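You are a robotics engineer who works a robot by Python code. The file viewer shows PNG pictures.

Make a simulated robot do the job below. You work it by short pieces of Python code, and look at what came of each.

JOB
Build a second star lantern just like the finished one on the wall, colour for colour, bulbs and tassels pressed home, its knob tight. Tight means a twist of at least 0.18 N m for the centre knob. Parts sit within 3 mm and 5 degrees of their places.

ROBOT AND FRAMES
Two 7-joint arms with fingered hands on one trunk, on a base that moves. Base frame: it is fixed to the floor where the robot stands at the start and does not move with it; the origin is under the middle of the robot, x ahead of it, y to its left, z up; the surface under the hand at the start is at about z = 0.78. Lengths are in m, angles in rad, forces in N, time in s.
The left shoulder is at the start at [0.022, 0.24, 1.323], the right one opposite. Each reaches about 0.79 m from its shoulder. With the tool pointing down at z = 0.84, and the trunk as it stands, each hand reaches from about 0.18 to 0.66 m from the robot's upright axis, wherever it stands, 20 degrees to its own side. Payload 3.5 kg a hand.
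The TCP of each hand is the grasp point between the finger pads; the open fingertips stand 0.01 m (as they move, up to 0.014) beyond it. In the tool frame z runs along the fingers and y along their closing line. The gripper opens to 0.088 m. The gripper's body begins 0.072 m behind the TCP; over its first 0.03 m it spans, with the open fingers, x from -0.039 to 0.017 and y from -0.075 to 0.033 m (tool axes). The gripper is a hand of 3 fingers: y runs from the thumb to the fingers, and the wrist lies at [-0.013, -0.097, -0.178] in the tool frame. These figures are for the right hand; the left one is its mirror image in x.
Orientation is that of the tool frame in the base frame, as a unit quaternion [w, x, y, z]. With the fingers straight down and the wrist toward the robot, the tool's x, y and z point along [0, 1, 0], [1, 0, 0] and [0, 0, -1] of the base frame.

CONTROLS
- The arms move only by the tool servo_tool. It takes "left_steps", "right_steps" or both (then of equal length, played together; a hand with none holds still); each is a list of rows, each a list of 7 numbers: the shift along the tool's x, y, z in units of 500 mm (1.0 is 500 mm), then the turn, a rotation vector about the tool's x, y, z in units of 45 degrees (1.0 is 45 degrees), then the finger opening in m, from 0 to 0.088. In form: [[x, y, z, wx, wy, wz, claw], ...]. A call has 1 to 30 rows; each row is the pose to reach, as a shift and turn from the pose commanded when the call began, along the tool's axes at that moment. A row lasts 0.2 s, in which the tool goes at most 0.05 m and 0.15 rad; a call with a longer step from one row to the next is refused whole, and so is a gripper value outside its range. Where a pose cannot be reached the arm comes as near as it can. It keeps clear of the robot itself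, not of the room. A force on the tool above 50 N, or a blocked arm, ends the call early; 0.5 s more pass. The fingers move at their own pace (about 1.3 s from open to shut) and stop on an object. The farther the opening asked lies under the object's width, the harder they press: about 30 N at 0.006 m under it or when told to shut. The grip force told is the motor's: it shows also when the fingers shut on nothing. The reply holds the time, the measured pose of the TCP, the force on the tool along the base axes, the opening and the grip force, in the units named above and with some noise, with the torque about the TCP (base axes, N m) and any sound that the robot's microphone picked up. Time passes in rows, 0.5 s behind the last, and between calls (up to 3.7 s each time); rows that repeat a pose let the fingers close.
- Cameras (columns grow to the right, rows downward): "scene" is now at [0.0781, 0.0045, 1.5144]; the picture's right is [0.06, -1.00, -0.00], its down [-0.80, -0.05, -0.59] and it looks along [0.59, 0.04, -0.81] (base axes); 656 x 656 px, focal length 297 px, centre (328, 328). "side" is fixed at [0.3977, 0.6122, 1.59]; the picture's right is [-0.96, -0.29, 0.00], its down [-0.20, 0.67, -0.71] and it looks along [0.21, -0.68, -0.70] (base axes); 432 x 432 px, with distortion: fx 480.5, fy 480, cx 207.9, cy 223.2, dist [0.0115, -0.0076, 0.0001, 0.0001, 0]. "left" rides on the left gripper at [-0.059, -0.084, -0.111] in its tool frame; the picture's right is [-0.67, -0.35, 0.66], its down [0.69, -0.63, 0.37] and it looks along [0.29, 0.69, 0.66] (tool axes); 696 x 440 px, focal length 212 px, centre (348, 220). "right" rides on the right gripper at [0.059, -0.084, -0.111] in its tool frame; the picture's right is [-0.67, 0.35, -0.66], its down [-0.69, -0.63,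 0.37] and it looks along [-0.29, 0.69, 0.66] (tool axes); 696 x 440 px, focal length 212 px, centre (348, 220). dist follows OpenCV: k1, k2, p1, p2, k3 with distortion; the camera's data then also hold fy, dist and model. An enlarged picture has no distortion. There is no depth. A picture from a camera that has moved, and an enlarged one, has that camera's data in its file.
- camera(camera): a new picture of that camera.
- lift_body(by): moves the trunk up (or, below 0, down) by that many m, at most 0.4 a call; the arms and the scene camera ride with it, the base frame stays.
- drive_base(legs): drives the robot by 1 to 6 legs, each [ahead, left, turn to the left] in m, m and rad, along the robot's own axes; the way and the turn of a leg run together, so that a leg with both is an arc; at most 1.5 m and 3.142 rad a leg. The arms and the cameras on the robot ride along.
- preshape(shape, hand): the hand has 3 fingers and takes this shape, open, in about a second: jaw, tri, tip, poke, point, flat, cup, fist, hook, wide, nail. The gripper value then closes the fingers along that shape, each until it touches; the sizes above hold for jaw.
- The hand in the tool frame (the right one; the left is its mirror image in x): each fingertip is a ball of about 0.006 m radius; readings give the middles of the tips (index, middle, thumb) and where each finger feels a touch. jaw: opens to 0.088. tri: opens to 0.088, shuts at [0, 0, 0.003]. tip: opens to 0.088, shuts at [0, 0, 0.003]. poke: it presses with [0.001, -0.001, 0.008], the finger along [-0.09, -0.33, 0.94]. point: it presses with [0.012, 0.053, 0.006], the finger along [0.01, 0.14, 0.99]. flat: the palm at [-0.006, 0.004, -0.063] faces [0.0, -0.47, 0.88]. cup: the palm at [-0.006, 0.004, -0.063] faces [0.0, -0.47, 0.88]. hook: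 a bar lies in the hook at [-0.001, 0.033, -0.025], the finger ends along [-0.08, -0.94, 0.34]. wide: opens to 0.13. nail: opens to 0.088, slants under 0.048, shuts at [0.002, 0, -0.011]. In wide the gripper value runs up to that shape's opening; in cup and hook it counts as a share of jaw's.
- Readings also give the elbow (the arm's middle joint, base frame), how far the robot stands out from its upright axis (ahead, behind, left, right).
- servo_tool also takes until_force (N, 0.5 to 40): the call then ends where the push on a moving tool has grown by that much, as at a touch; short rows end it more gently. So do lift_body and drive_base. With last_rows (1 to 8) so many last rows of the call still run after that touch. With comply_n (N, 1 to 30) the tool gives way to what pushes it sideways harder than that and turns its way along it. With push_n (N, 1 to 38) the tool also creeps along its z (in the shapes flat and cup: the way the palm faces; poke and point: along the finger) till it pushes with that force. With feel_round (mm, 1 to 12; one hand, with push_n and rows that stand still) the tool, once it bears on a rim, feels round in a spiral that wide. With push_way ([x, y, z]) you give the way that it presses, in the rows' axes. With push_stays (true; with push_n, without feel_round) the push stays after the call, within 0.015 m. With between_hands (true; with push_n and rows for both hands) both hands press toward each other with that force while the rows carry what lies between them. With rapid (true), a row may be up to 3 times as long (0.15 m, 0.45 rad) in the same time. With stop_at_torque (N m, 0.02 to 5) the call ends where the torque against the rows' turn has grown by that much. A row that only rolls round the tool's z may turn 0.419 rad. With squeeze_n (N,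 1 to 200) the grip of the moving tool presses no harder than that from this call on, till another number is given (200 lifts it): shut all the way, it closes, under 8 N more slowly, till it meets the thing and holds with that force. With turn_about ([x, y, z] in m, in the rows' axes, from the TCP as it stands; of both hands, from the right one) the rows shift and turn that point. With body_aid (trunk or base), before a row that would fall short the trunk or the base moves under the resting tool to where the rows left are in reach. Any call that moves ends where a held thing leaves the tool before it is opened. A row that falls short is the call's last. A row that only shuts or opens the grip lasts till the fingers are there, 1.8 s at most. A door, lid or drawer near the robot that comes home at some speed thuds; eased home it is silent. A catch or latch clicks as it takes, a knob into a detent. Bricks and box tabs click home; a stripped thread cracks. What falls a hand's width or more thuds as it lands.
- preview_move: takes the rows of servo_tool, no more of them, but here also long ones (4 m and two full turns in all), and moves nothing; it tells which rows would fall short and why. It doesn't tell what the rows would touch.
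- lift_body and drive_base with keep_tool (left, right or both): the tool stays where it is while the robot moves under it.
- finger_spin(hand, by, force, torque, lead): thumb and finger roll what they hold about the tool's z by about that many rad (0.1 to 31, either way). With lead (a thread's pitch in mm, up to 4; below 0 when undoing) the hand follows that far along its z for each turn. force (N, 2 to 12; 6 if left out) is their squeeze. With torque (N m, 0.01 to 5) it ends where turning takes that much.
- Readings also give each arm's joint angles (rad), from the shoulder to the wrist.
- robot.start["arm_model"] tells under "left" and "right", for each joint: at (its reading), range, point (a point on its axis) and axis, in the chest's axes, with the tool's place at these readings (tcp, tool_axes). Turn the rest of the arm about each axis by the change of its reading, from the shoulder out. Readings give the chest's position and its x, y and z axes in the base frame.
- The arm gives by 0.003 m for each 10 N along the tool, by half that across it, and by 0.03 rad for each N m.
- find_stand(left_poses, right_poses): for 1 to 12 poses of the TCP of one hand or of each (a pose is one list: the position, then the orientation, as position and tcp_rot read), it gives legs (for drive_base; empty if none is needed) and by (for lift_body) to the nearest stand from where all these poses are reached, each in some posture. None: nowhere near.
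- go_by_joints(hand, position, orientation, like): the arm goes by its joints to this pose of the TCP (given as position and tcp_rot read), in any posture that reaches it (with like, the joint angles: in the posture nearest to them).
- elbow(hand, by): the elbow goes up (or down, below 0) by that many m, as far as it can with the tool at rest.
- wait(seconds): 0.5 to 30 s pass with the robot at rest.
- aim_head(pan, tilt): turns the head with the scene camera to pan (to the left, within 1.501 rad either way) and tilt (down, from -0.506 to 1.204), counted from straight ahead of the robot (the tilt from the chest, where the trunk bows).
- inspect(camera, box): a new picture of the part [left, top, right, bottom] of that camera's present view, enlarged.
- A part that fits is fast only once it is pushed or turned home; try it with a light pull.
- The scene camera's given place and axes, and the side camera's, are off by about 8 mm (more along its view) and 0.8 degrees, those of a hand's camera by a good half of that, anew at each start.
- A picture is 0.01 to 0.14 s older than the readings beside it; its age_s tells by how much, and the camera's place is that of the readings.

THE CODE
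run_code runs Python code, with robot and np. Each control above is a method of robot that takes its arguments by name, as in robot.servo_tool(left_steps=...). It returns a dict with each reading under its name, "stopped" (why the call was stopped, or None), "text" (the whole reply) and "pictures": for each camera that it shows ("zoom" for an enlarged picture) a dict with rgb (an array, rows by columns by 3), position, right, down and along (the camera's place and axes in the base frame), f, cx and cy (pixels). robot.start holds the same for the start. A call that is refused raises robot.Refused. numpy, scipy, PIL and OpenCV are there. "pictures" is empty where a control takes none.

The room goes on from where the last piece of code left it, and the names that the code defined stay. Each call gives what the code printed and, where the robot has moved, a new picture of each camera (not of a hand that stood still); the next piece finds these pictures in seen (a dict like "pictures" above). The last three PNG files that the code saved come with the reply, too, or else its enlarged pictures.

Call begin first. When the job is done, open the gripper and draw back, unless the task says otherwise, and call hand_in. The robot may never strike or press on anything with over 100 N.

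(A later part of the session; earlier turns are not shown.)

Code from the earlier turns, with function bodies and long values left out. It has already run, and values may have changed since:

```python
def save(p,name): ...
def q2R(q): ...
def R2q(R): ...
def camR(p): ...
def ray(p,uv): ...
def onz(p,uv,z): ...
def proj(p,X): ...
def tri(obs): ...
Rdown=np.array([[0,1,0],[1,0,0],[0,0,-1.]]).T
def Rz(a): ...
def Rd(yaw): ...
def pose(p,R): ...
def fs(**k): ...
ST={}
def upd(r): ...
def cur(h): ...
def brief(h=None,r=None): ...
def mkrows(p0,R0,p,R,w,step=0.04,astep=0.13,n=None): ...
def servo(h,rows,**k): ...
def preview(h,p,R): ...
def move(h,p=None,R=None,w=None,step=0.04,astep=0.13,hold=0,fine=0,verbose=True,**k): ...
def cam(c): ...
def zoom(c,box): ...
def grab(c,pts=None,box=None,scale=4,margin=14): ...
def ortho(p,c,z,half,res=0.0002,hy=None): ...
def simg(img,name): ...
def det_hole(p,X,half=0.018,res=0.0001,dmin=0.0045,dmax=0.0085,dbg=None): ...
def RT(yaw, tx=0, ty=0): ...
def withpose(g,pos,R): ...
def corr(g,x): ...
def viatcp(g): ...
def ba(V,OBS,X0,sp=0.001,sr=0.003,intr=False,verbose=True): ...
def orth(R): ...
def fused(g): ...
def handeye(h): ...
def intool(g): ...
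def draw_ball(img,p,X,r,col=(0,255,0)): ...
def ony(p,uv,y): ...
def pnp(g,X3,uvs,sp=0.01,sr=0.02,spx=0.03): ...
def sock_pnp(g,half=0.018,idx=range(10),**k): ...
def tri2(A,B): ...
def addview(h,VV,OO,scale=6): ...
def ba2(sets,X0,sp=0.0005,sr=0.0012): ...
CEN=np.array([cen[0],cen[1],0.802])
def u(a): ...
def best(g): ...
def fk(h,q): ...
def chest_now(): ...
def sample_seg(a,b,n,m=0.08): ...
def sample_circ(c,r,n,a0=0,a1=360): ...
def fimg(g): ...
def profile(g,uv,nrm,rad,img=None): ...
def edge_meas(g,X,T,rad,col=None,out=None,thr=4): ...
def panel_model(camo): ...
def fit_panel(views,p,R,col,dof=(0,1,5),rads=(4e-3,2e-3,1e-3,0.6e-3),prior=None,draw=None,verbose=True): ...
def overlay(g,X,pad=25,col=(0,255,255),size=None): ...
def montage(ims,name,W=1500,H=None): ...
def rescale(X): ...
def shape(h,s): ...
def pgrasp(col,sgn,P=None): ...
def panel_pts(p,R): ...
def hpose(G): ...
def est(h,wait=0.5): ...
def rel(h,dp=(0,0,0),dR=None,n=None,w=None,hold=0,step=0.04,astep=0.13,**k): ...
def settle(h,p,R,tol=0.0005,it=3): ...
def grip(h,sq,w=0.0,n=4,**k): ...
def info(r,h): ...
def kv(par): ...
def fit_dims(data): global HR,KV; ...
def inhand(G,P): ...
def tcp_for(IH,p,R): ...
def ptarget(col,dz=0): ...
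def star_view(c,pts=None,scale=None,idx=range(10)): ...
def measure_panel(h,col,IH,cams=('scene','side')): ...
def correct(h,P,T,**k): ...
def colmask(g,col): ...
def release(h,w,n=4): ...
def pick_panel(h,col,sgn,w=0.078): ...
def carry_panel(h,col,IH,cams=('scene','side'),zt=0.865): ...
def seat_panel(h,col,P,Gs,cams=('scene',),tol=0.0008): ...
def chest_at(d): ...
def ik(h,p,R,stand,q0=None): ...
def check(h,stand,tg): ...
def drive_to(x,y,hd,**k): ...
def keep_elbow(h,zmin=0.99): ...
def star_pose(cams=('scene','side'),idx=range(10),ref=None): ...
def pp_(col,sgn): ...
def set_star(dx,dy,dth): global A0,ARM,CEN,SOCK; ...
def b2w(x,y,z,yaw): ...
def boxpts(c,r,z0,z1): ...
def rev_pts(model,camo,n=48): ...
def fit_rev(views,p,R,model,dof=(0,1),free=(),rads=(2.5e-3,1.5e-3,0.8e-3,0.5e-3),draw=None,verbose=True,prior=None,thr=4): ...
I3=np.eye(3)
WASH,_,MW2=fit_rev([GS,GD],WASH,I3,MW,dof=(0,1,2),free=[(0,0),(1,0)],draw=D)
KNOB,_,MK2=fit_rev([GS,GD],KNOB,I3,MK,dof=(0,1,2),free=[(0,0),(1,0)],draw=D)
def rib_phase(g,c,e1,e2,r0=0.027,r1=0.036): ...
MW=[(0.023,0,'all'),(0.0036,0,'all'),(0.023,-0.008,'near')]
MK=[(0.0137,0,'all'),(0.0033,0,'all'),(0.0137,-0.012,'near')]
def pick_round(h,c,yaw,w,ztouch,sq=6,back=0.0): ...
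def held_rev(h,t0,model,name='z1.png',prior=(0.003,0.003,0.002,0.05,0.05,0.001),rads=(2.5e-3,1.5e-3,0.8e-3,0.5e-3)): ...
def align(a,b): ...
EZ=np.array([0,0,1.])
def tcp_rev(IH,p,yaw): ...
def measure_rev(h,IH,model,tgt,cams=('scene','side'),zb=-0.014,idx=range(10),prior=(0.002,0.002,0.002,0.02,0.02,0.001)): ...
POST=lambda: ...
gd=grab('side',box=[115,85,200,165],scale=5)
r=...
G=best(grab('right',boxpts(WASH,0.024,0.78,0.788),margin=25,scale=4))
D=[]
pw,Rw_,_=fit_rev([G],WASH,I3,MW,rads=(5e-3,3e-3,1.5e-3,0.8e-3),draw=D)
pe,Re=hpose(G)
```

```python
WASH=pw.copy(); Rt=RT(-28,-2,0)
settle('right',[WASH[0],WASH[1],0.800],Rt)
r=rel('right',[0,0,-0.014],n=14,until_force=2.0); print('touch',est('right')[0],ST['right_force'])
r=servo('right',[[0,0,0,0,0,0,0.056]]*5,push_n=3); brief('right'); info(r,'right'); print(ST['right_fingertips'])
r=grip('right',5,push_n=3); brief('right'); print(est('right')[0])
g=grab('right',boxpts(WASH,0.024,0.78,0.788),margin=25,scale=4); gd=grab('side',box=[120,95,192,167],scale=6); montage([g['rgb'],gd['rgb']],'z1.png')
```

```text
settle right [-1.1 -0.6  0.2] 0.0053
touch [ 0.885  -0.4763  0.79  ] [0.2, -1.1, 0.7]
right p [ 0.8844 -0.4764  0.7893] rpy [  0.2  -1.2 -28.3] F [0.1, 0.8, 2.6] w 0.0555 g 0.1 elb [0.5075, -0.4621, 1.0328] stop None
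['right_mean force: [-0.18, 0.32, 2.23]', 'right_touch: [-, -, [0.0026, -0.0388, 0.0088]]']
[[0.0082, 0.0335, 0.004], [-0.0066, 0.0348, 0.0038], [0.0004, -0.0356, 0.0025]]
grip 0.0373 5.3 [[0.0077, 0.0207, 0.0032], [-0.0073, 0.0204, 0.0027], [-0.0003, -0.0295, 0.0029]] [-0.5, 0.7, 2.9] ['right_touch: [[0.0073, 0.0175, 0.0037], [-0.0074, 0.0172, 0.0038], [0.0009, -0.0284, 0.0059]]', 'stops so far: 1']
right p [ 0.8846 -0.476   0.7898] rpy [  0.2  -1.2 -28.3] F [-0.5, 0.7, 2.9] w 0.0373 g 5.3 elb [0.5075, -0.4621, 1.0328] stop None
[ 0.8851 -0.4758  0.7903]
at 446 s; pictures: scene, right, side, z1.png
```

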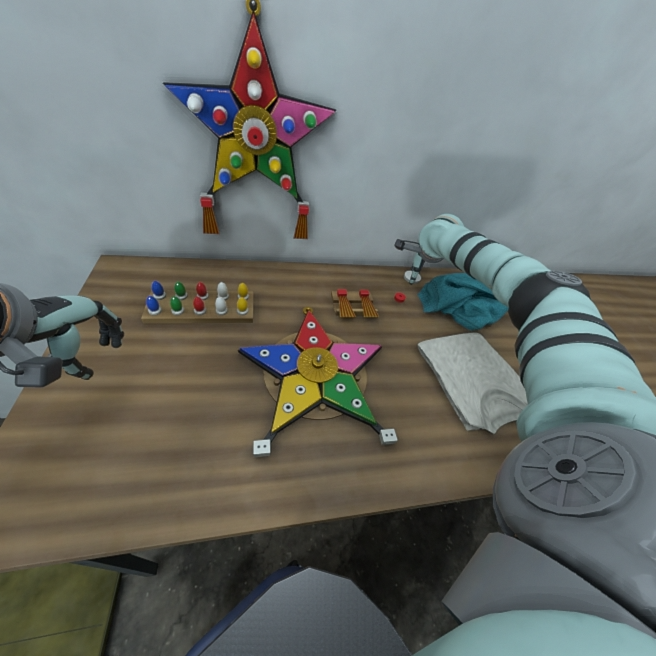

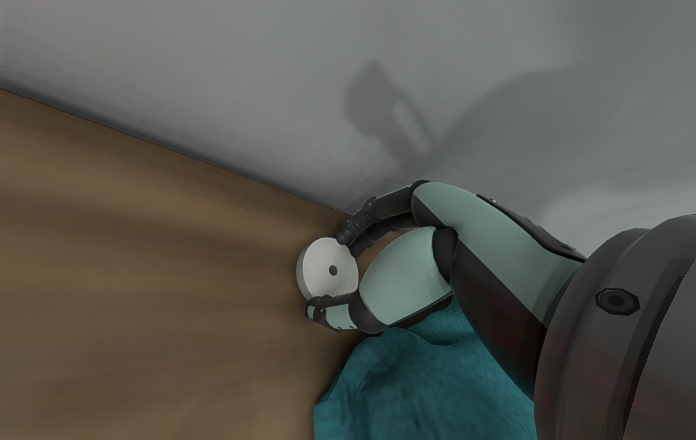

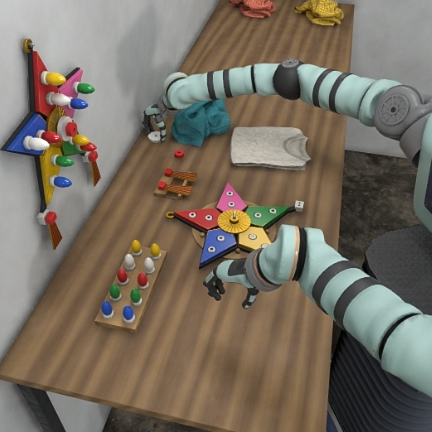

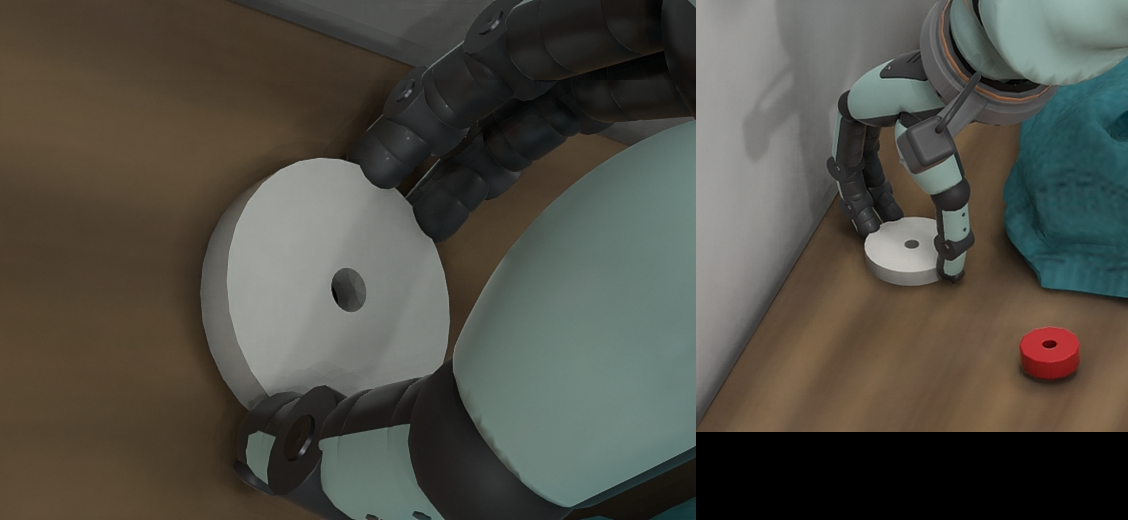

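```python
r=grip('right',2.5,push_n=2); brief('right')
r=rel('right',[0,0,0.004],n=4,hold=3); brief('right'); info(r,'right'); print(ST['right_fingertips'])
upd(robot.wait(seconds=1)); print(ST['right_width'],ST['right_fingertips'])
IH,G,P=held_rev('right',np.array([0,-0.004,0.0015]),MW,rads=(4e-3,2.5e-3,1.5e-3,0.8e-3,0.5e-3))
```

```text
grip 0.037 2.6 [[0.0067, 0.0218, 0.0046], [-0.0083, 0.023, 0.0045], [-0.0003, -0.0295, 0.0029]] [-0.3, -0.3, 1.7] ['right_touch: [[0.0065, 0.017, 0.0041], [-0.0067, 0.0179, 0.0045], [0.0006, -0.0279, 0.004]]', 'stops so far: 1']
right p [ 0.8844 -0.4762  0.7898] rpy [  0.3  -1.4 -28.3] F [-0.3, -0.3, 1.7] w 0.037 g 2.6 elb [0.5047, -0.4631, 1.034] stop None
right p [ 0.8837 -0.4753  0.7927] rpy [  0.2  -1.6 -28.3] F [0.1, -0.4, -1.3] w 0.0369 g 2.8 elb [0.5031, -0.4619, 1.0341] stop None
['right_mean force: [-0.03, -0.05, -0.47]', 'right_touch: [[0.007, 0.0171, 0.0042], [-0.0067, 0.0181, 0.0035], [-0.0002, -0.0254, 0.0026]]']
[[0.0067, 0.0218, 0.0046], [-0.0083, 0.023, 0.0045], [-0.0008, -0.0303, 0.0029]]
0.0369 [[0.0067, 0.0218, 0.0046], [-0.0083, 0.023, 0.0045], [-0.0008, -0.0303, 0.0029]]
p [ 0.8817 -0.4731  0.7897] axis [-0.018 -0.006  1.   ] n 84 med 0.038 inl 81 
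in hand [ 0.0011 -0.0036  0.0026] [-0.01    0.0133 -0.9999]
at 449 s; pictures: scene, side, z1.png
```

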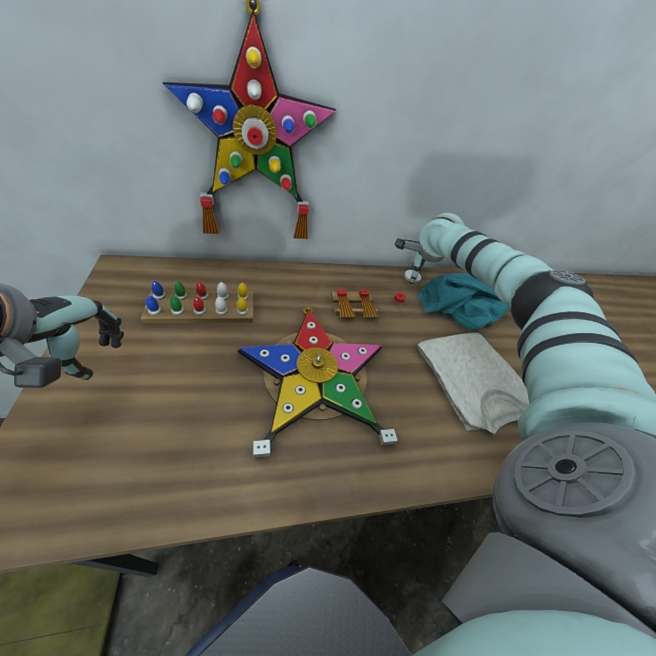

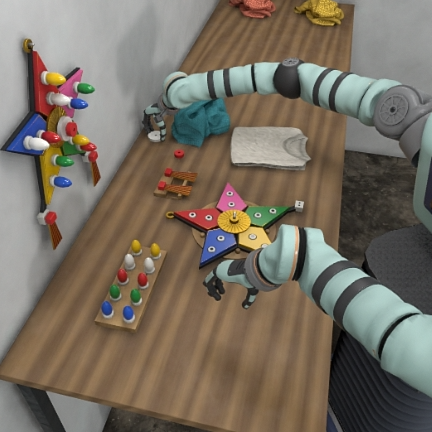

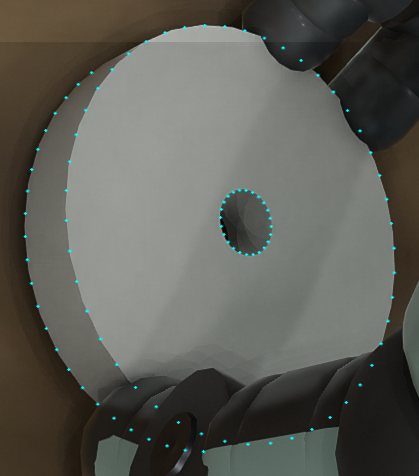

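```python
r=rel('right',[-0.01,0.008,0.004],n=4); print(r['stopped'])
if not r['stopped']:
    r=rel('right',[-0.02,0.05,0.0],n=6); print(r['stopped']); upd(robot.wait(seconds=3)); brief('right'); info(r,'right'); print(ST['right_fingertips'])
IH,G,P=held_rev('right',IH[0],MW)
```

```text
None
None
right p [ 0.8535 -0.4176  0.7977] rpy [  0.2  -1.5 -28.4] F [-0.7, 0.5, -0.4] w 0.0369 g 2.7 elb [0.4948, -0.4795, 1.0497] stop None
['right_touch: [[0.007, 0.0165, 0.0038], [-0.0077, 0.0181, 0.0044], [-0.0006, -0.025, 0.0032]]']
[[0.0067, 0.0218, 0.0046], [-0.0083, 0.023, 0.0045], [-0.0008, -0.0303, 0.0029]]
p [ 0.8513 -0.4148  0.7947] axis [-0.017 -0.005  1.   ] n 84 med 0.036 inl 82 
in hand [ 0.0011 -0.0036  0.0026] [-0.0099  0.0132 -0.9999]
at 455 s; pictures: scene, right, side, z1.png
```

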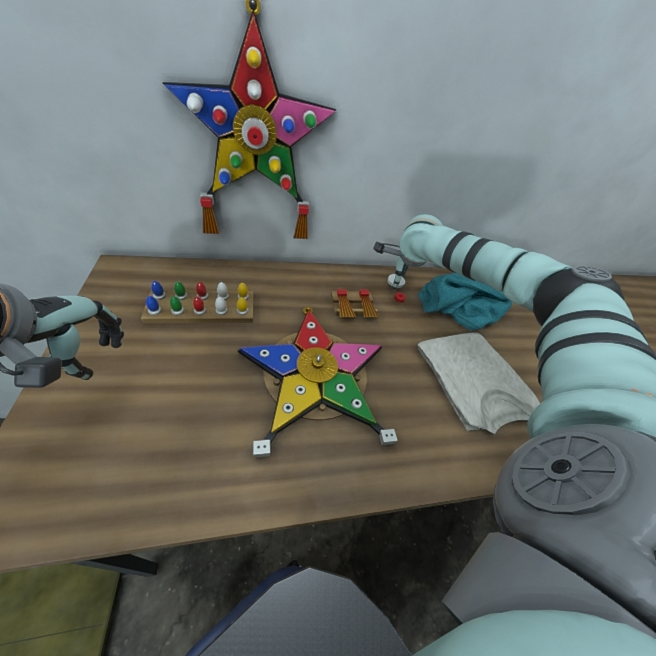

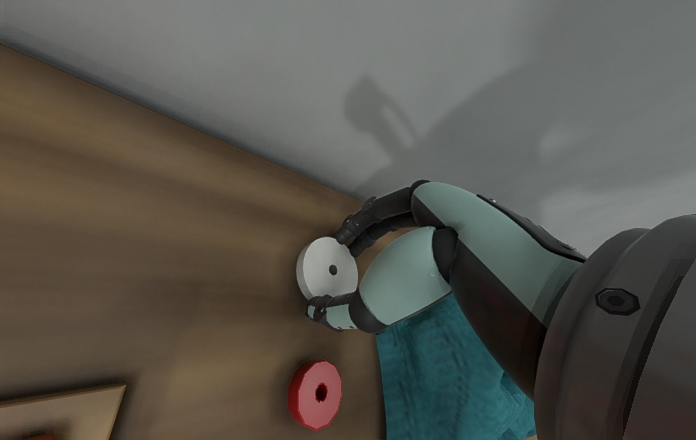

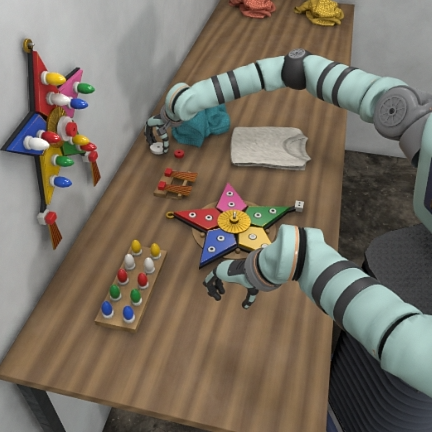

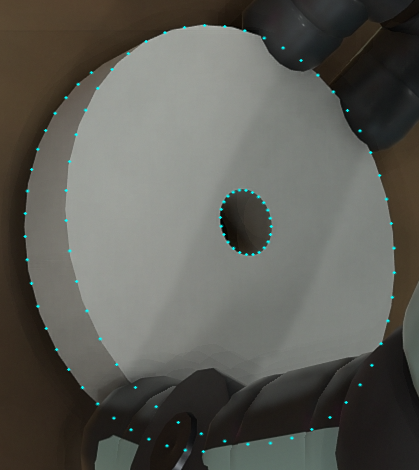

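```python
tp,tR=tcp_rev(IH,[*CEN[:2],0.8445],60)
r=rel('right',[-0.005,0.003,0.03],step=0.008)
if not r['stopped']: r=move('right',[0.66,-0.31,0.83],tR,step=0.02,astep=0.08)
if not r['stopped']: r=move('right',[0.63,-0.26,0.855],tR,step=0.012)
if not r['stopped']: r=move('right',[tp[0],tp[1],0.855],tR,step=0.015)
if not r['stopped']:
    keep_elbow('right'); settle('right',tp,tR); print(ST['right_joint angles'])
    P,Gs=measure_rev('right',IH,MW,POST(),zb=-0.008)
```

```text
move err 0.0005 0.004 right p [ 0.6601 -0.3105  0.83  ] rpy [-0.8 -0.7 59.9] F [-0.5, 0.0, -0.1] w 0.0365 g 2.4 elb [0.4254, -0.5209, 1.1881] stop None
move err 0.0042 0.009 right p [ 0.6268 -0.2626  0.8559] rpy [-0.7 -1.  60.5] F [0.2, -0.2, -0.6] w 0.0365 g 2.0 elb [0.4197, -0.5122, 1.2084] stop None
move err 0.0054 0.002 right p [ 0.577  -0.1745  0.8547] rpy [-0.6 -0.9 60. ] F [1.2, 0.7, 0.8] w 0.0365 g 2.4 elb [0.4517, -0.5221, 1.1429] stop None
settle right [0.  0.8 0.7] 0.001
[0.311, 1.826, -0.398, 2.33, 1.325, -0.672, 0.759]
right 6 sockets [ 0.  -1.4 -0.4 -0.4  0.3 -1.6] px 0.009
scene 9 sockets [-0.5  0.2  0.1  0.3 -0.   0.1] px 0.008
side 7 sockets [ 0.   0.  -0.  -0.1  0.1  0. ] px 0.017
p [ 0.5672 -0.1791  0.8444] axis [0.009 0.006 1.   ] n 242 med 0.032 inl 228 
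bottom err [-2.17  0.14  4.81] tilt deg [0.53 0.35]
at 469 s; pictures: scene, right, side, z1.png
```

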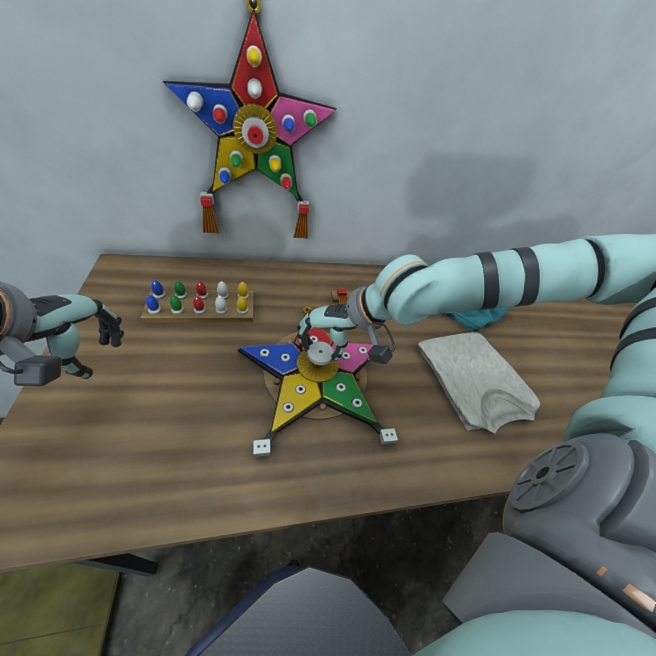

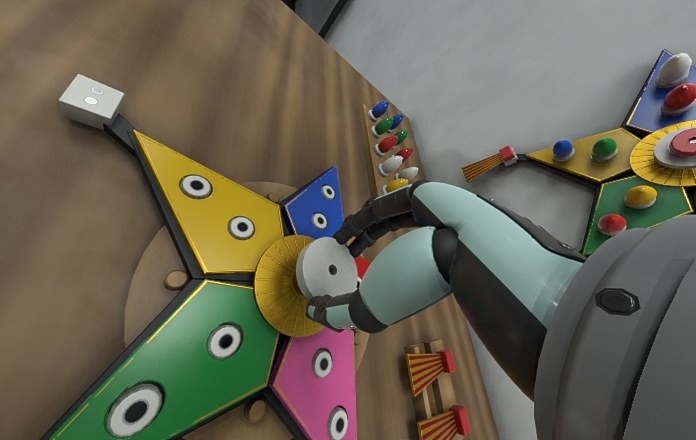

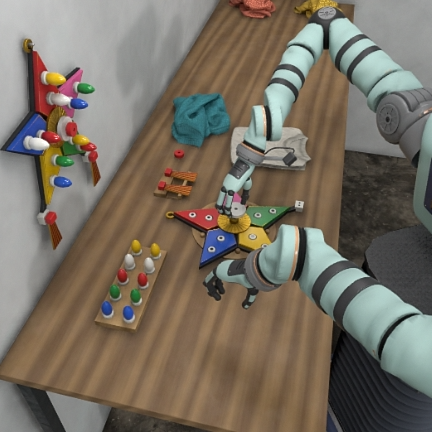

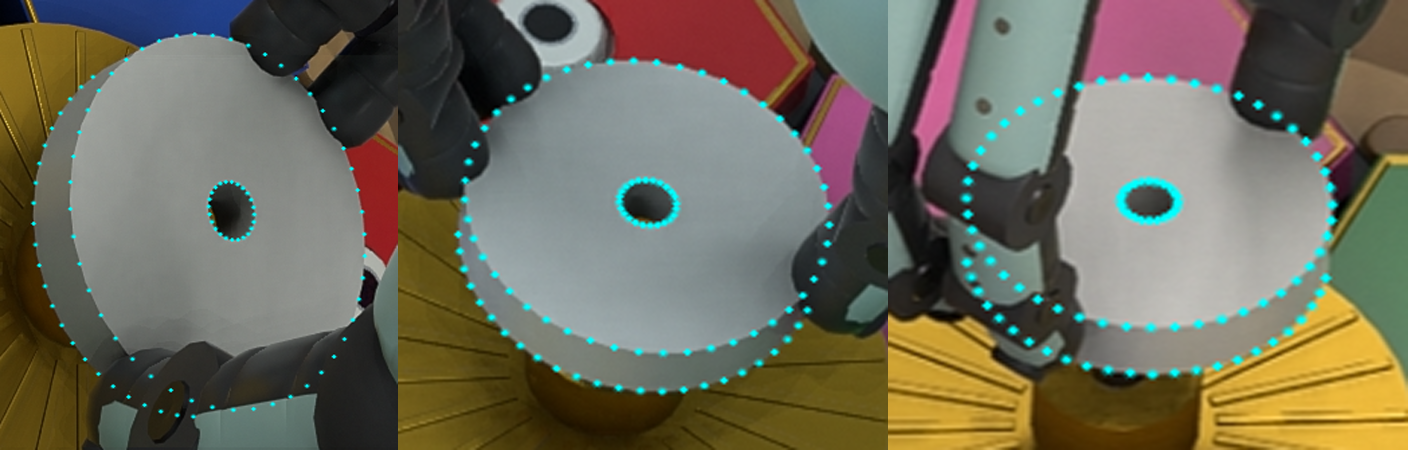

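```python
def servo_rev(h,IH,model,tgt,zb,P,gap=0.0015,tol=0.0004,cams=('side',),it=7,**k):
    for i in range(it):
        e=P[0]+P[1]@[0,0,zb]-tgt-[0,0,gap]
        if np.linalg.norm(e[:2])<tol and abs(e[2])<0.001: return P,True
        gain=0.85 if np.linalg.norm(e[:2])>0.0012 else 0.6
        rel(h,[-gain*e[0],-gain*e[1],-e[2] if abs(e[2])>0.0006 else 0],n=2)
        P,Gs=measure_rev(h,IH,model,tgt,zb=zb,cams=cams,**k)
    return P,False
P,ok=servo_rev('right',IH,MW,POST(),-0.008,P)
if ok:
    r=rel('right',[0,0,-0.008],n=10,until_force=2); brief('right')
    P,Gs=measure_rev('right',IH,MW,POST(),zb=-0.008)
```

```text
right 6 sockets [-0.3 -0.2 -0.8 -0.3 -0.3 -1.7] px 0.011
side 7 sockets [ 0.1  0.  -0.  -0.1  0.1  0. ] px 0.016
p [ 0.569  -0.179   0.8417] axis [0.009 0.005 1.   ] n 154 med 0.029 inl 143 
bottom err [-0.4   0.28  2.12] tilt deg [0.52 0.31]
right 6 sockets [ 0.1 -0.4  0.6 -1.4 -0.6  0. ] px 0.011
side 7 sockets [ 0.1  0.  -0.  -0.1  0.1 -0. ] px 0.016
p [ 0.5697 -0.1794  0.8403] axis [0.009 0.006 1.   ] n 155 med 0.035 inl 143 
bottom err [ 0.34 -0.17  0.74] tilt deg [0.54 0.35]
right p [ 0.5721 -0.1777  0.8345] rpy [-0.3 -0.3 60. ] F [0.0, 0.8, -0.6] w 0.0366 g 2.4 elb [0.4503, -0.5224, 1.126] stop None
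right 6 sockets [-0.  -0.6  0.4 -0.9 -0.2 -1. ] px 0.01
scene 9 sockets [-0.5  0.2  0.   0.2 -0.1  0.1] px 0.005
side 7 sockets [ 0.1  0.  -0.  -0.1  0.1 -0. ] px 0.015
p [ 0.5693 -0.1803  0.832 ] axis [0.011 0.002 1.   ] n 239 med 0.034 inl 225 
bottom err [-0.14 -0.97 -7.65] tilt deg [0.62 0.1 ]
at 474 s; pictures: scene, right, side, z1.png
```

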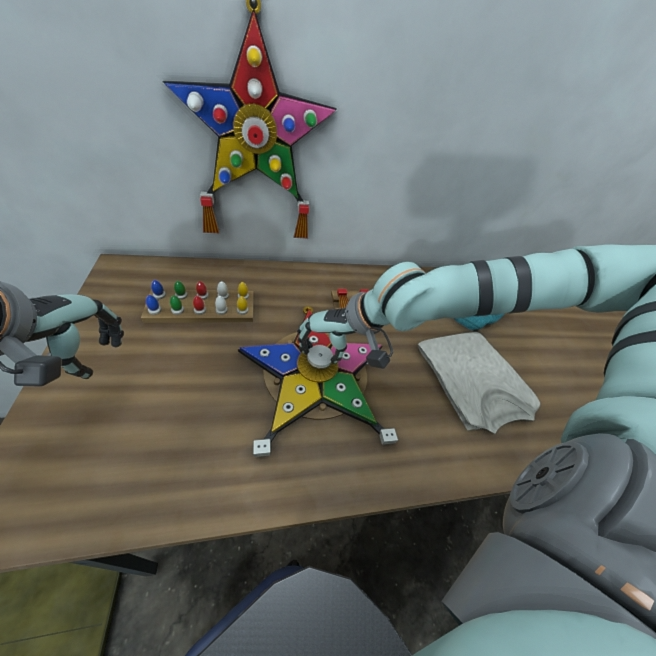

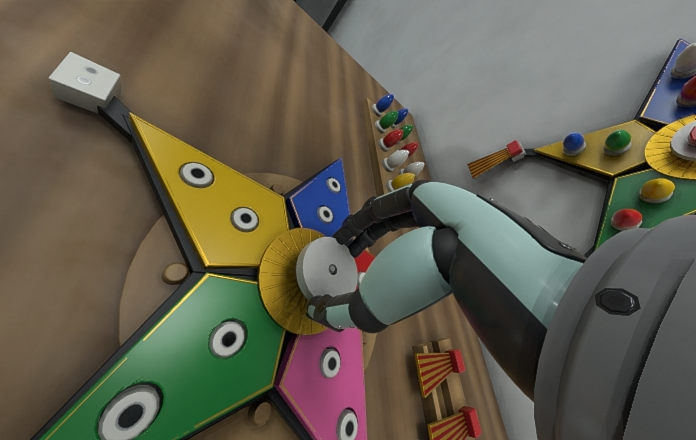

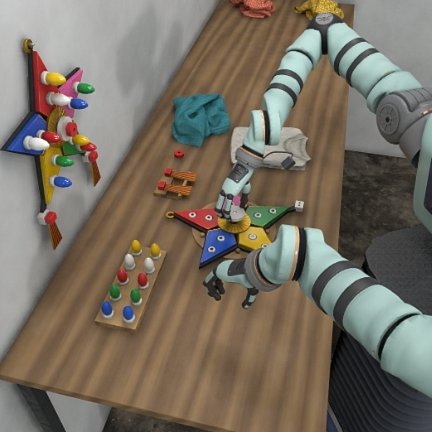

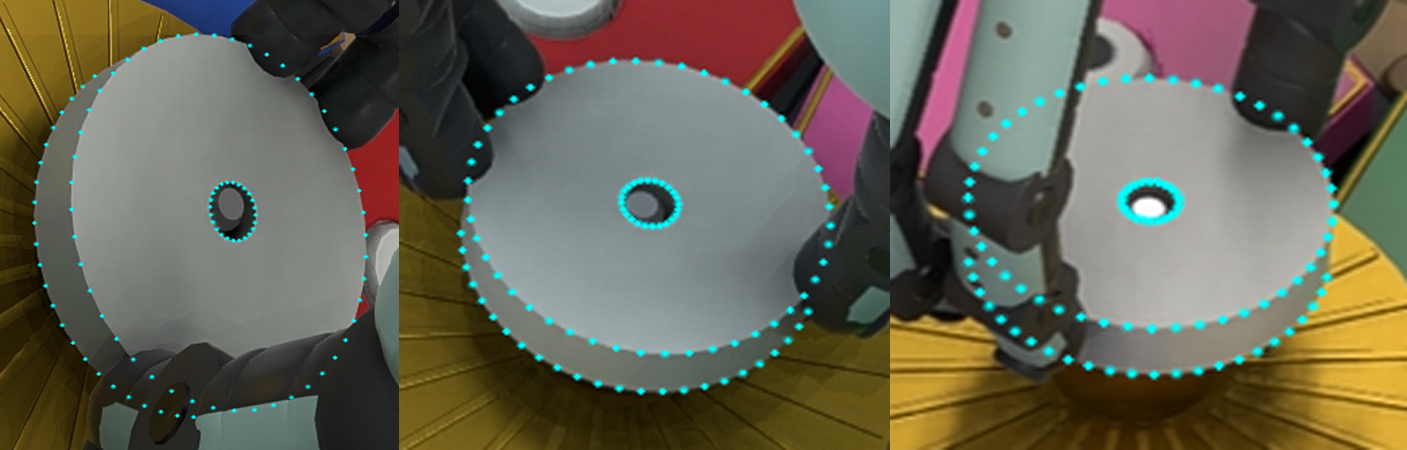

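```python
r=rel('right',[0,0.0005,-0.013],n=14,until_force=1.8); brief('right')
P,Gs=measure_rev('right',IH,MW,np.array([*CEN[:2],0.814]),zb=-0.008,cams=('side',))
assert P[0][2]<0.8235
release('right',0.06); rel('right',[0,0,0.035],n=5)
move('right',[0.74,-0.38,0.86],Rd(15),w=0.044); move('right',[KNOB[0],KNOB[1],0.825],Rd(15)); upd(robot.wait(seconds=0.5))
G=best(grab('right',boxpts(KNOB,0.015,0.78,0.794),margin=3,scale=6)); fit_rev([G],KNOB,I3,MK)
star_pose(cams=('side',))
Gc=star_view('scene',scale=6); Gd=star_view('side',scale=6); D=[]
p,R,_=fit_rev([Gc,Gd],[*CEN[:2],0.822],I3,MW,dof=range(5),draw=D); montage(D,'z1.png',H=400)
```

```text
right p [ 0.5732 -0.1752  0.8232] rpy [-0.3 -0.3 60. ] F [-1.0, -1.6, -1.1] w 0.0368 g 2.7 elb [0.4559, -0.5226, 1.1077] stop stopped in row 13 (right hand): the force on the tool changed by as much as was asked; the commanded pose now lies on the row's line, as far along as the tool got
right 6 sockets [ 0.8 -1.  -0.3 -0.7 -0.1 -1.7] px 0.012
side 7 sockets [ 0.   0.  -0.  -0.1  0.  -0. ] px 0.02
p [ 0.5699 -0.1787  0.8221] axis [0.003 0.    1.   ] n 152 med 0.041 inl 129 
bottom err [0.54 0.56 0.09] tilt deg [0.19 0.02]
open 0.0627 [-0.3, 0.2, 0.9]
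move err 0.0028 0.007 right p [ 0.7421 -0.3785  0.859 ] rpy [ 0.  -0.3 15.3] F [-0.2, -1.0, -0.2] w 0.0445 g 0.0 elb [0.4309, -0.5011, 1.2105] stop None
move err 0.0049 0.007 right p [ 0.7841 -0.4062  0.8276] rpy [ 0.   0.3 14.8] F [0.0, 0.1, 0.0] w 0.0445 g 0.1 elb [0.4468, -0.5242, 1.1363] stop None
p [ 0.7868 -0.4084  0.7941] axis [0. 0. 1.] n 89 med 0.096 inl 81 
side 8 shift mm [0.05 0.02] turn deg -0.003 scale 1.0008
scene 10 sockets [-0.4  0.1  0.1 -0.  -0.2  0.2] px 0.004
side 8 sockets [ 0.   0.   0.  -0.1  0.1 -0. ] px 0.006
p [ 0.5698 -0.1788  0.8221] axis [-0.    -0.001  1.   ] n 188 med 0.033 inl 179
at 484 s; pictures: scene, right, side, z1.png
```

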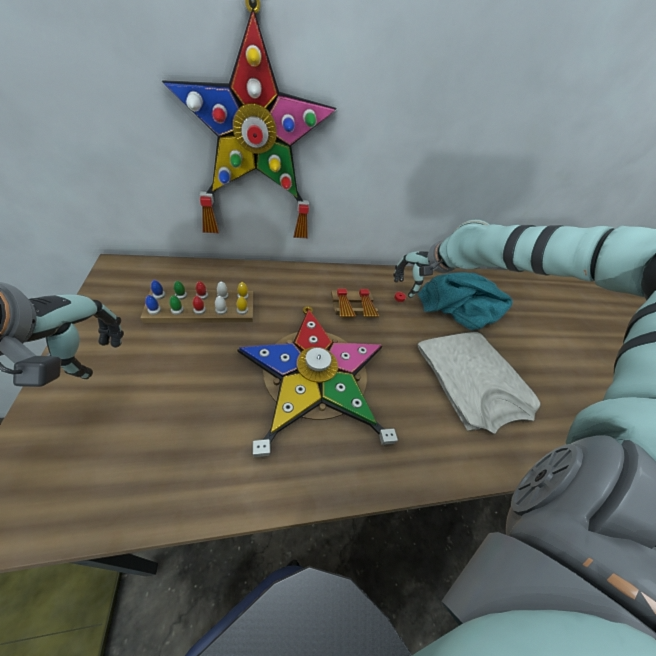

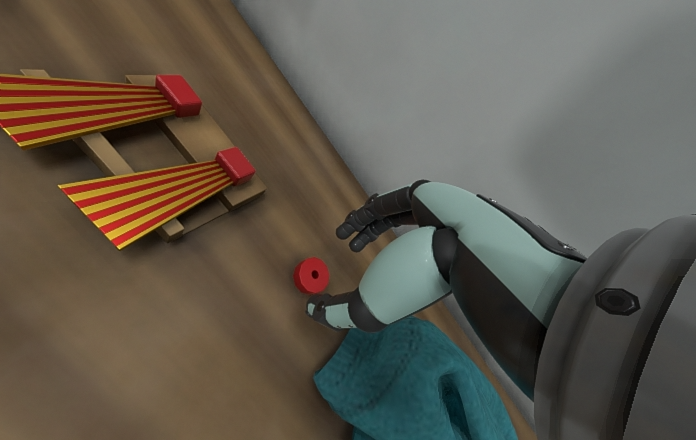

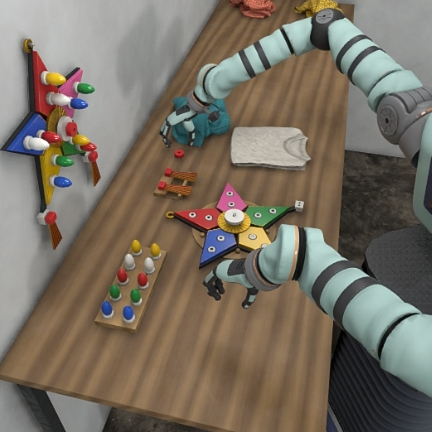

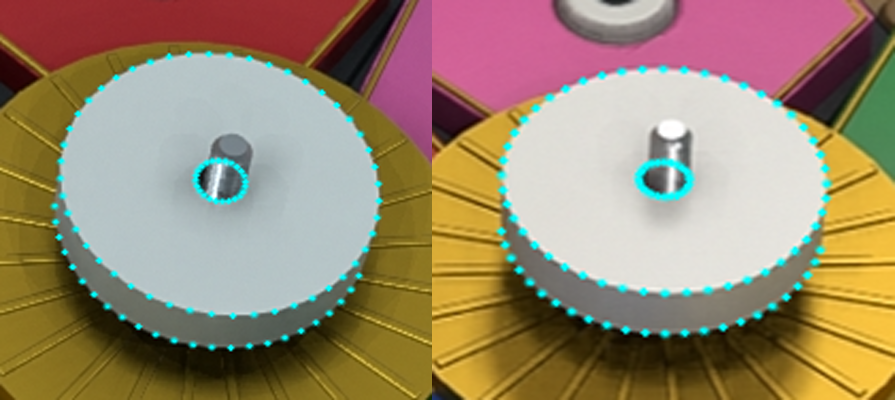

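```python
KN=np.array([0.7875,-0.4082,0.794])
settle('right',[KN[0],KN[1],0.803],Rd(15))
r=rel('right',[0,0,-0.0112],n=8,until_force=2.0); print(est('right')[0],r['stopped'])
grip('right',4)
r=rel('right',[0,0,0.02],n=5,hold=3); brief('right'); info(r,'right'); upd(robot.wait(seconds=0.8))
IH,G,P=held_rev('right',np.array([0,0,-0.002]),MK,rads=(4e-3,2.5e-3,1.5e-3,0.8e-3,0.5e-3))
gs=grab('scene',boxpts(P[0],0.02,0.79,0.82),scale=6); save(gs,'z2.png')
```

```text
settle right [-0.8  0.4  0.7] 0.0071
[ 0.7875 -0.41    0.793 ] None
grip 0.0181 4.0 [[0.0079, 0.0147, 0.0039], [-0.0084, 0.013, 0.0029], [-0.0003, -0.0201, 0.0028]] [0.9, -0.7, 1.0] ['right_touch: [[0.007, 0.0104, 0.0049], [-0.0045, 0.0087, 0.0022], [0.0002, -0.0152, 0.0032]]', 'stops so far: 1']
right p [ 0.7854 -0.4099  0.8113] rpy [-0.2  0.  14.8] F [0.1, 0.4, -0.3] w 0.018 g 4.1 elb [0.4478, -0.5282, 1.121] stop None
['right_mean force: [-0.17, -0.24, -0.14]', 'right_touch: [[0.0062, 0.0099, 0.0044], [-0.0049, 0.0087, 0.0027], [0.0015, -0.0149, 0.0018]]']
p [ 0.7867 -0.4096  0.808 ] axis [-0.049  0.05   0.998] n 79 med 0.117 inl 58 
in hand [-0.      0.0013  0.0039] [ 0.0576 -0.0365 -0.9977]
at 496 s; pictures: scene, right, side, z1.png, z2.png
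```

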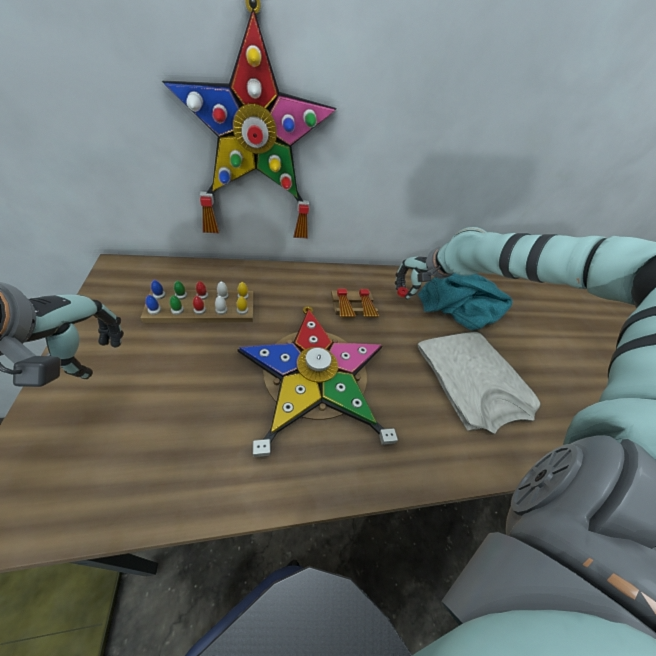

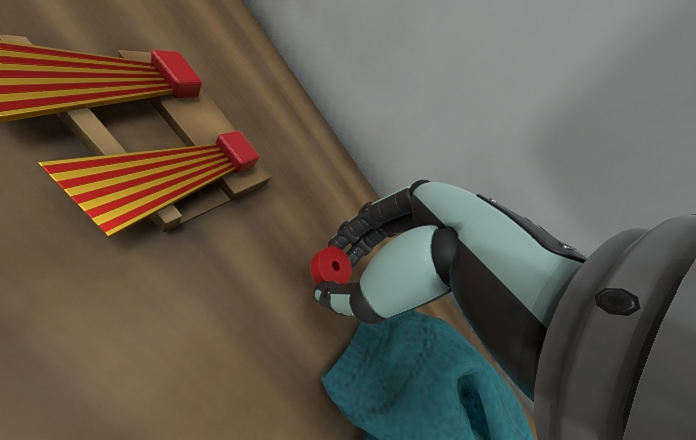

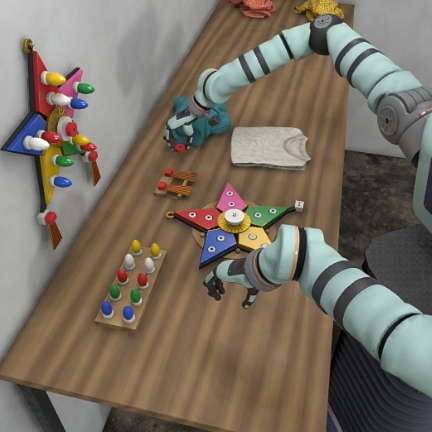

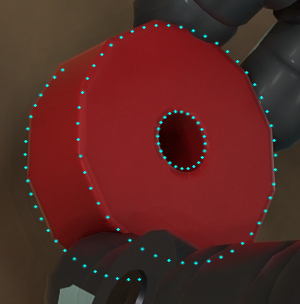

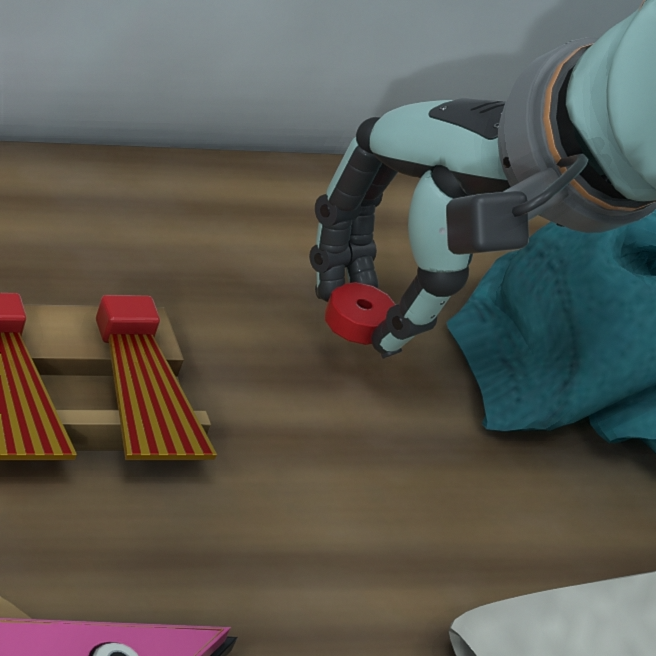

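```python
IH=(np.array([0.0008,-0.002,-0.0015]),Rdown.T)
tp,tR=tcp_rev(IH,[*CEN[:2],0.858],60)
rel('right',[0,0,0.05],step=0.015)
r=move('right',[tp[0],tp[1],0.865],tR,step=0.025,astep=0.1); settle('right',tp,tR)
lp=[0.505,-0.045,0.865]; lR=RT(-35,-35,0)
preview('left',lp,lR)
move('left',[0.49,0.02,0.90],lR); move('left',lp,lR,step=0.02)
def measure_rev(h,IH,model,tgt,cams=('scene','side'),zb=-0.014,idx=range(10),prior=(0.002,0.002,0.002,0.03,0.03,0.001),rads=(1.5e-3,0.8e-3,0.5e-3),free=()):
    pe,Re=est(h); p=pe+Re@IH[0]; R=Re@IH[1]; r=max(m[0] for m in model if m[0]!='s')
    Gs=[star_view(c,boxpts(p,r,p[2]+zb,p[2]),idx=idx,scale=4 if c in('left','right') else 6) for c in (h,)+tuple(cams)]; D=[]
    pe,Re=hpose(Gs[0]); p=pe+Re@IH[0]; R=Re@IH[1]
    p,R,_=fit_rev(Gs,p,R,model,dof=range(5),draw=D,prior=prior,rads=rads,free=free); montage(D,'z1.png',H=450)
    b=p+R@[0,0,zb]; print('bottom err',((b-tgt)*1000).round(2),'tilt deg',np.degrees(R[:2,2]).round(2))
    return (p,R),Gs
P,Gs=measure_rev('right',IH,MK,POST(),cams=('left','scene','side'),rads=(3e-3,2e-3,1e-3,0.7e-3),free=[(0,0),(2,1)])
```

```text
move err 0.0020 0.012 right p [ 0.5718 -0.1763  0.8642] rpy [ 0.4 -0.4 60.3] F [0.4, -0.1, 0.4] w 0.0179 g 4.0 elb [0.4419, -0.5242, 1.143] stop None
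settle right [0.5 1.4 1. ] 0.0029
every row is in reach
left fingertips at the last pose, as now bent (base frame): [[0.518, -0.064, 0.876], [0.527, -0.051, 0.876], [0.489, -0.034, 0.849]]
move err 0.0014 0.009 left p [0.4896 0.02   0.9013] rpy [  0.6 -34.9 -35.3] F [-0.4, -0.7, -0.3] w 0.0374 g 0.0 elb [0.1598, 0.3544, 1.0193] stop None
move err 0.0024 0.003 left p [ 0.5066 -0.0467  0.8643] rpy [ -0.1 -35.1 -34.8] F [0.4, -0.8, 1.0] w 0.0374 g 0.1 elb [0.1959, 0.3023, 0.9645] stop None
right 6 sockets [ 0.1 -0.8 -0.2 -0.2  0.4 -1.5] px 0.008
left 10 sockets [ 0.2  0.3  0.8  0.5 -1.6  0.2] px 0.014
scene 8 sockets [-0.5  0.3 -0.1  0.4 -0.1  0.2] px 0.006
side 6 sockets [ 0.   0.   0.  -0.1  0.1  0.1] px 0.013
p [ 0.5677 -0.178   0.8576] axis [ 0.008 -0.013  1.   ] n 336 med 0.126 inl 259 [[np.float64(13.65), 0, 'all'], [3.3, 0, 'all'], [13.7, np.float64(-9.77), 'near']]
bottom err [-1.7   1.44 11.99] tilt deg [ 0.45 -0.76]
at 508 s; pictures: scene, right, left, side, z1.png
```

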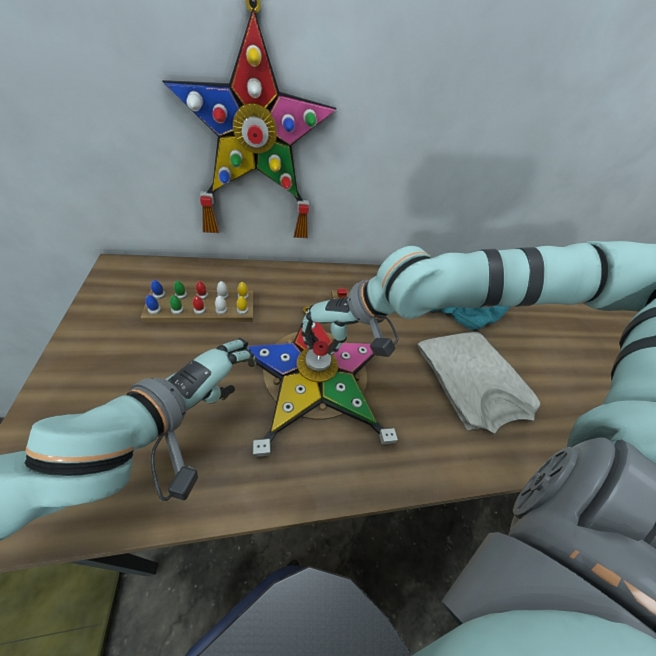

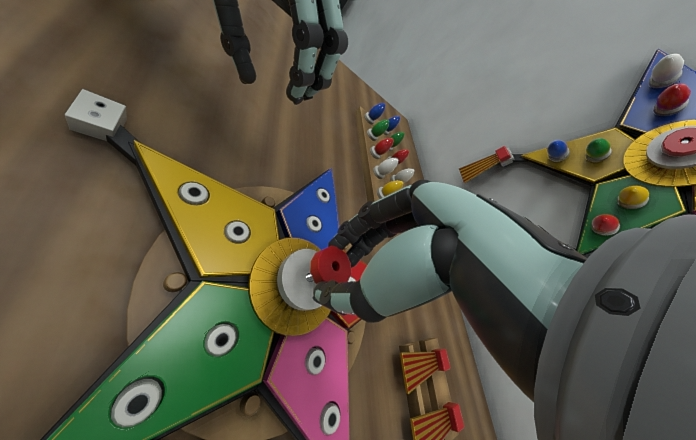

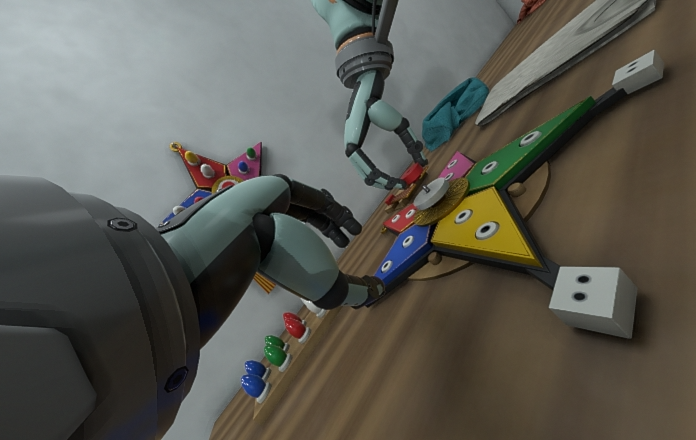

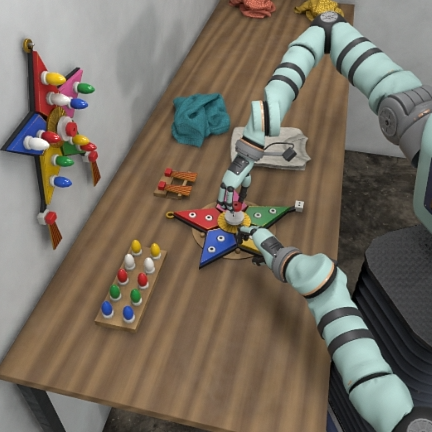

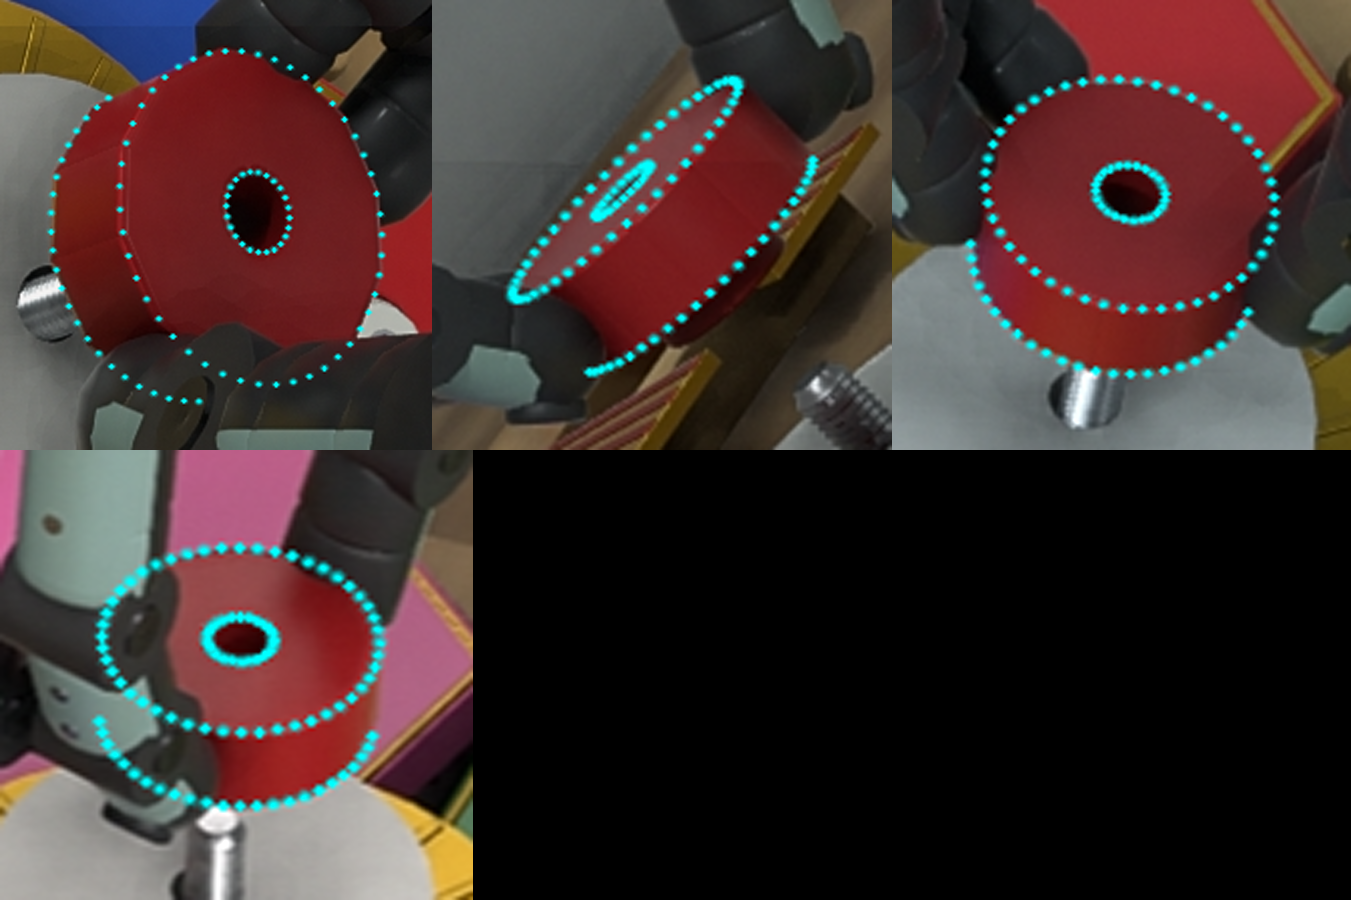

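```python
MK=[(0.01365,0,'all'),(0.0033,0,'all'),(0.01365,-0.0098,'near')]
IH=inhand(Gs[0],P); print(IH[0])
correct('right',P,(POST()+[0,0,0.014+0.003],align(P[1][:,2],EZ)@P[1]),n=4)
P,Gs=measure_rev('right',IH,MK,POST(),cams=('left','side'))
P,ok=servo_rev('right',IH,MK,POST(),-0.014,P,gap=0.001,tol=0.0003,cams=('left','side'))
if ok:
    r=rel('right',[0,0,-0.007],n=14,until_force=2); brief('right'); info(r,'right')
    P,Gs=measure_rev('right',IH,MK,POST(),cams=('left','scene','side'))
```

```text
[ 0.0023 -0.0022 -0.0007]
right 6 sockets [ 0.5 -0.5  0.4 -0.4  1.5 -0.7] px 0.008
left 10 sockets [ 0.3  0.3  0.8  0.6 -1.7  0.2] px 0.012
side 6 sockets [ 0.   0.   0.  -0.1  0.1  0. ] px 0.008
p [ 0.5693 -0.18    0.8494] axis [ 0.009 -0.     1.   ] n 241 med 0.094 inl 198 
bottom err [-0.14 -0.69  3.8 ] tilt deg [ 0.49 -0.  ]
right 6 sockets [ 0.5 -0.4  0.  -0.2  0.7 -0.9] px 0.008
left 10 sockets [ 0.3  0.2  0.8  0.5 -1.7  0.2] px 0.011
side 6 sockets [ 0.   0.   0.  -0.1  0.1  0. ] px 0.008
p [ 0.569  -0.1797  0.846 ] axis [ 0.004 -0.     1.   ] n 244 med 0.117 inl 194 
bottom err [-0.43 -0.43  0.43] tilt deg [ 0.23 -0.02]
right 6 sockets [ 0.3 -0.4  0.4 -0.8  1.7 -1.2] px 0.039
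left 10 sockets [ 0.3  0.3  0.8  0.6 -1.7  0.2] px 0.013
side 6 sockets [ 0.   0.   0.  -0.1  0.1  0. ] px 0.008
p [ 0.5695 -0.1793  0.8461] axis [ 0.003 -0.006  1.   ] n 249 med 0.114 inl 191 
bottom err [0.15 0.12 0.46] tilt deg [ 0.19 -0.34]
right p [ 0.5716 -0.1767  0.8385] rpy [-0.1  0.6 59.9] F [0.2, -1.4, 0.2] w 0.0191 g 3.4 elb [0.449, -0.5287, 1.0998] stop stopped in row 14 (right hand): the force on the tool changed by as much as was asked; the commanded pose now lies on the row's line, as far along as the tool got
['right_touch: [[0.0068, 0.0107, 0.0031], [-0.0053, 0.0081, 0.0017], [0.0012, -0.0153, 0.0031]]']
right 6 sockets [ 0.2  0.7  0.1 -0.6  0.7 -1.2] px 0.014
left 10 sockets [ 0.3  0.1  0.9  0.8 -1.5  0.3] px 0.01
scene 8 sockets [-0.4  0.2  0.   0.4  0.1  0.4] px 0.008
side 6 sockets [ 0.  -0.   0.1  0.   0.1  0.1] px 0.011
p [ 0.5692 -0.1793  0.8398] axis [-0.016 -0.005  1.   ] n 345 med 0.133 inl 252 
bottom err [ 0.08  0.09 -5.82] tilt deg [-0.93 -0.26]
at 516 s; pictures: scene, right, side, z1.png
```

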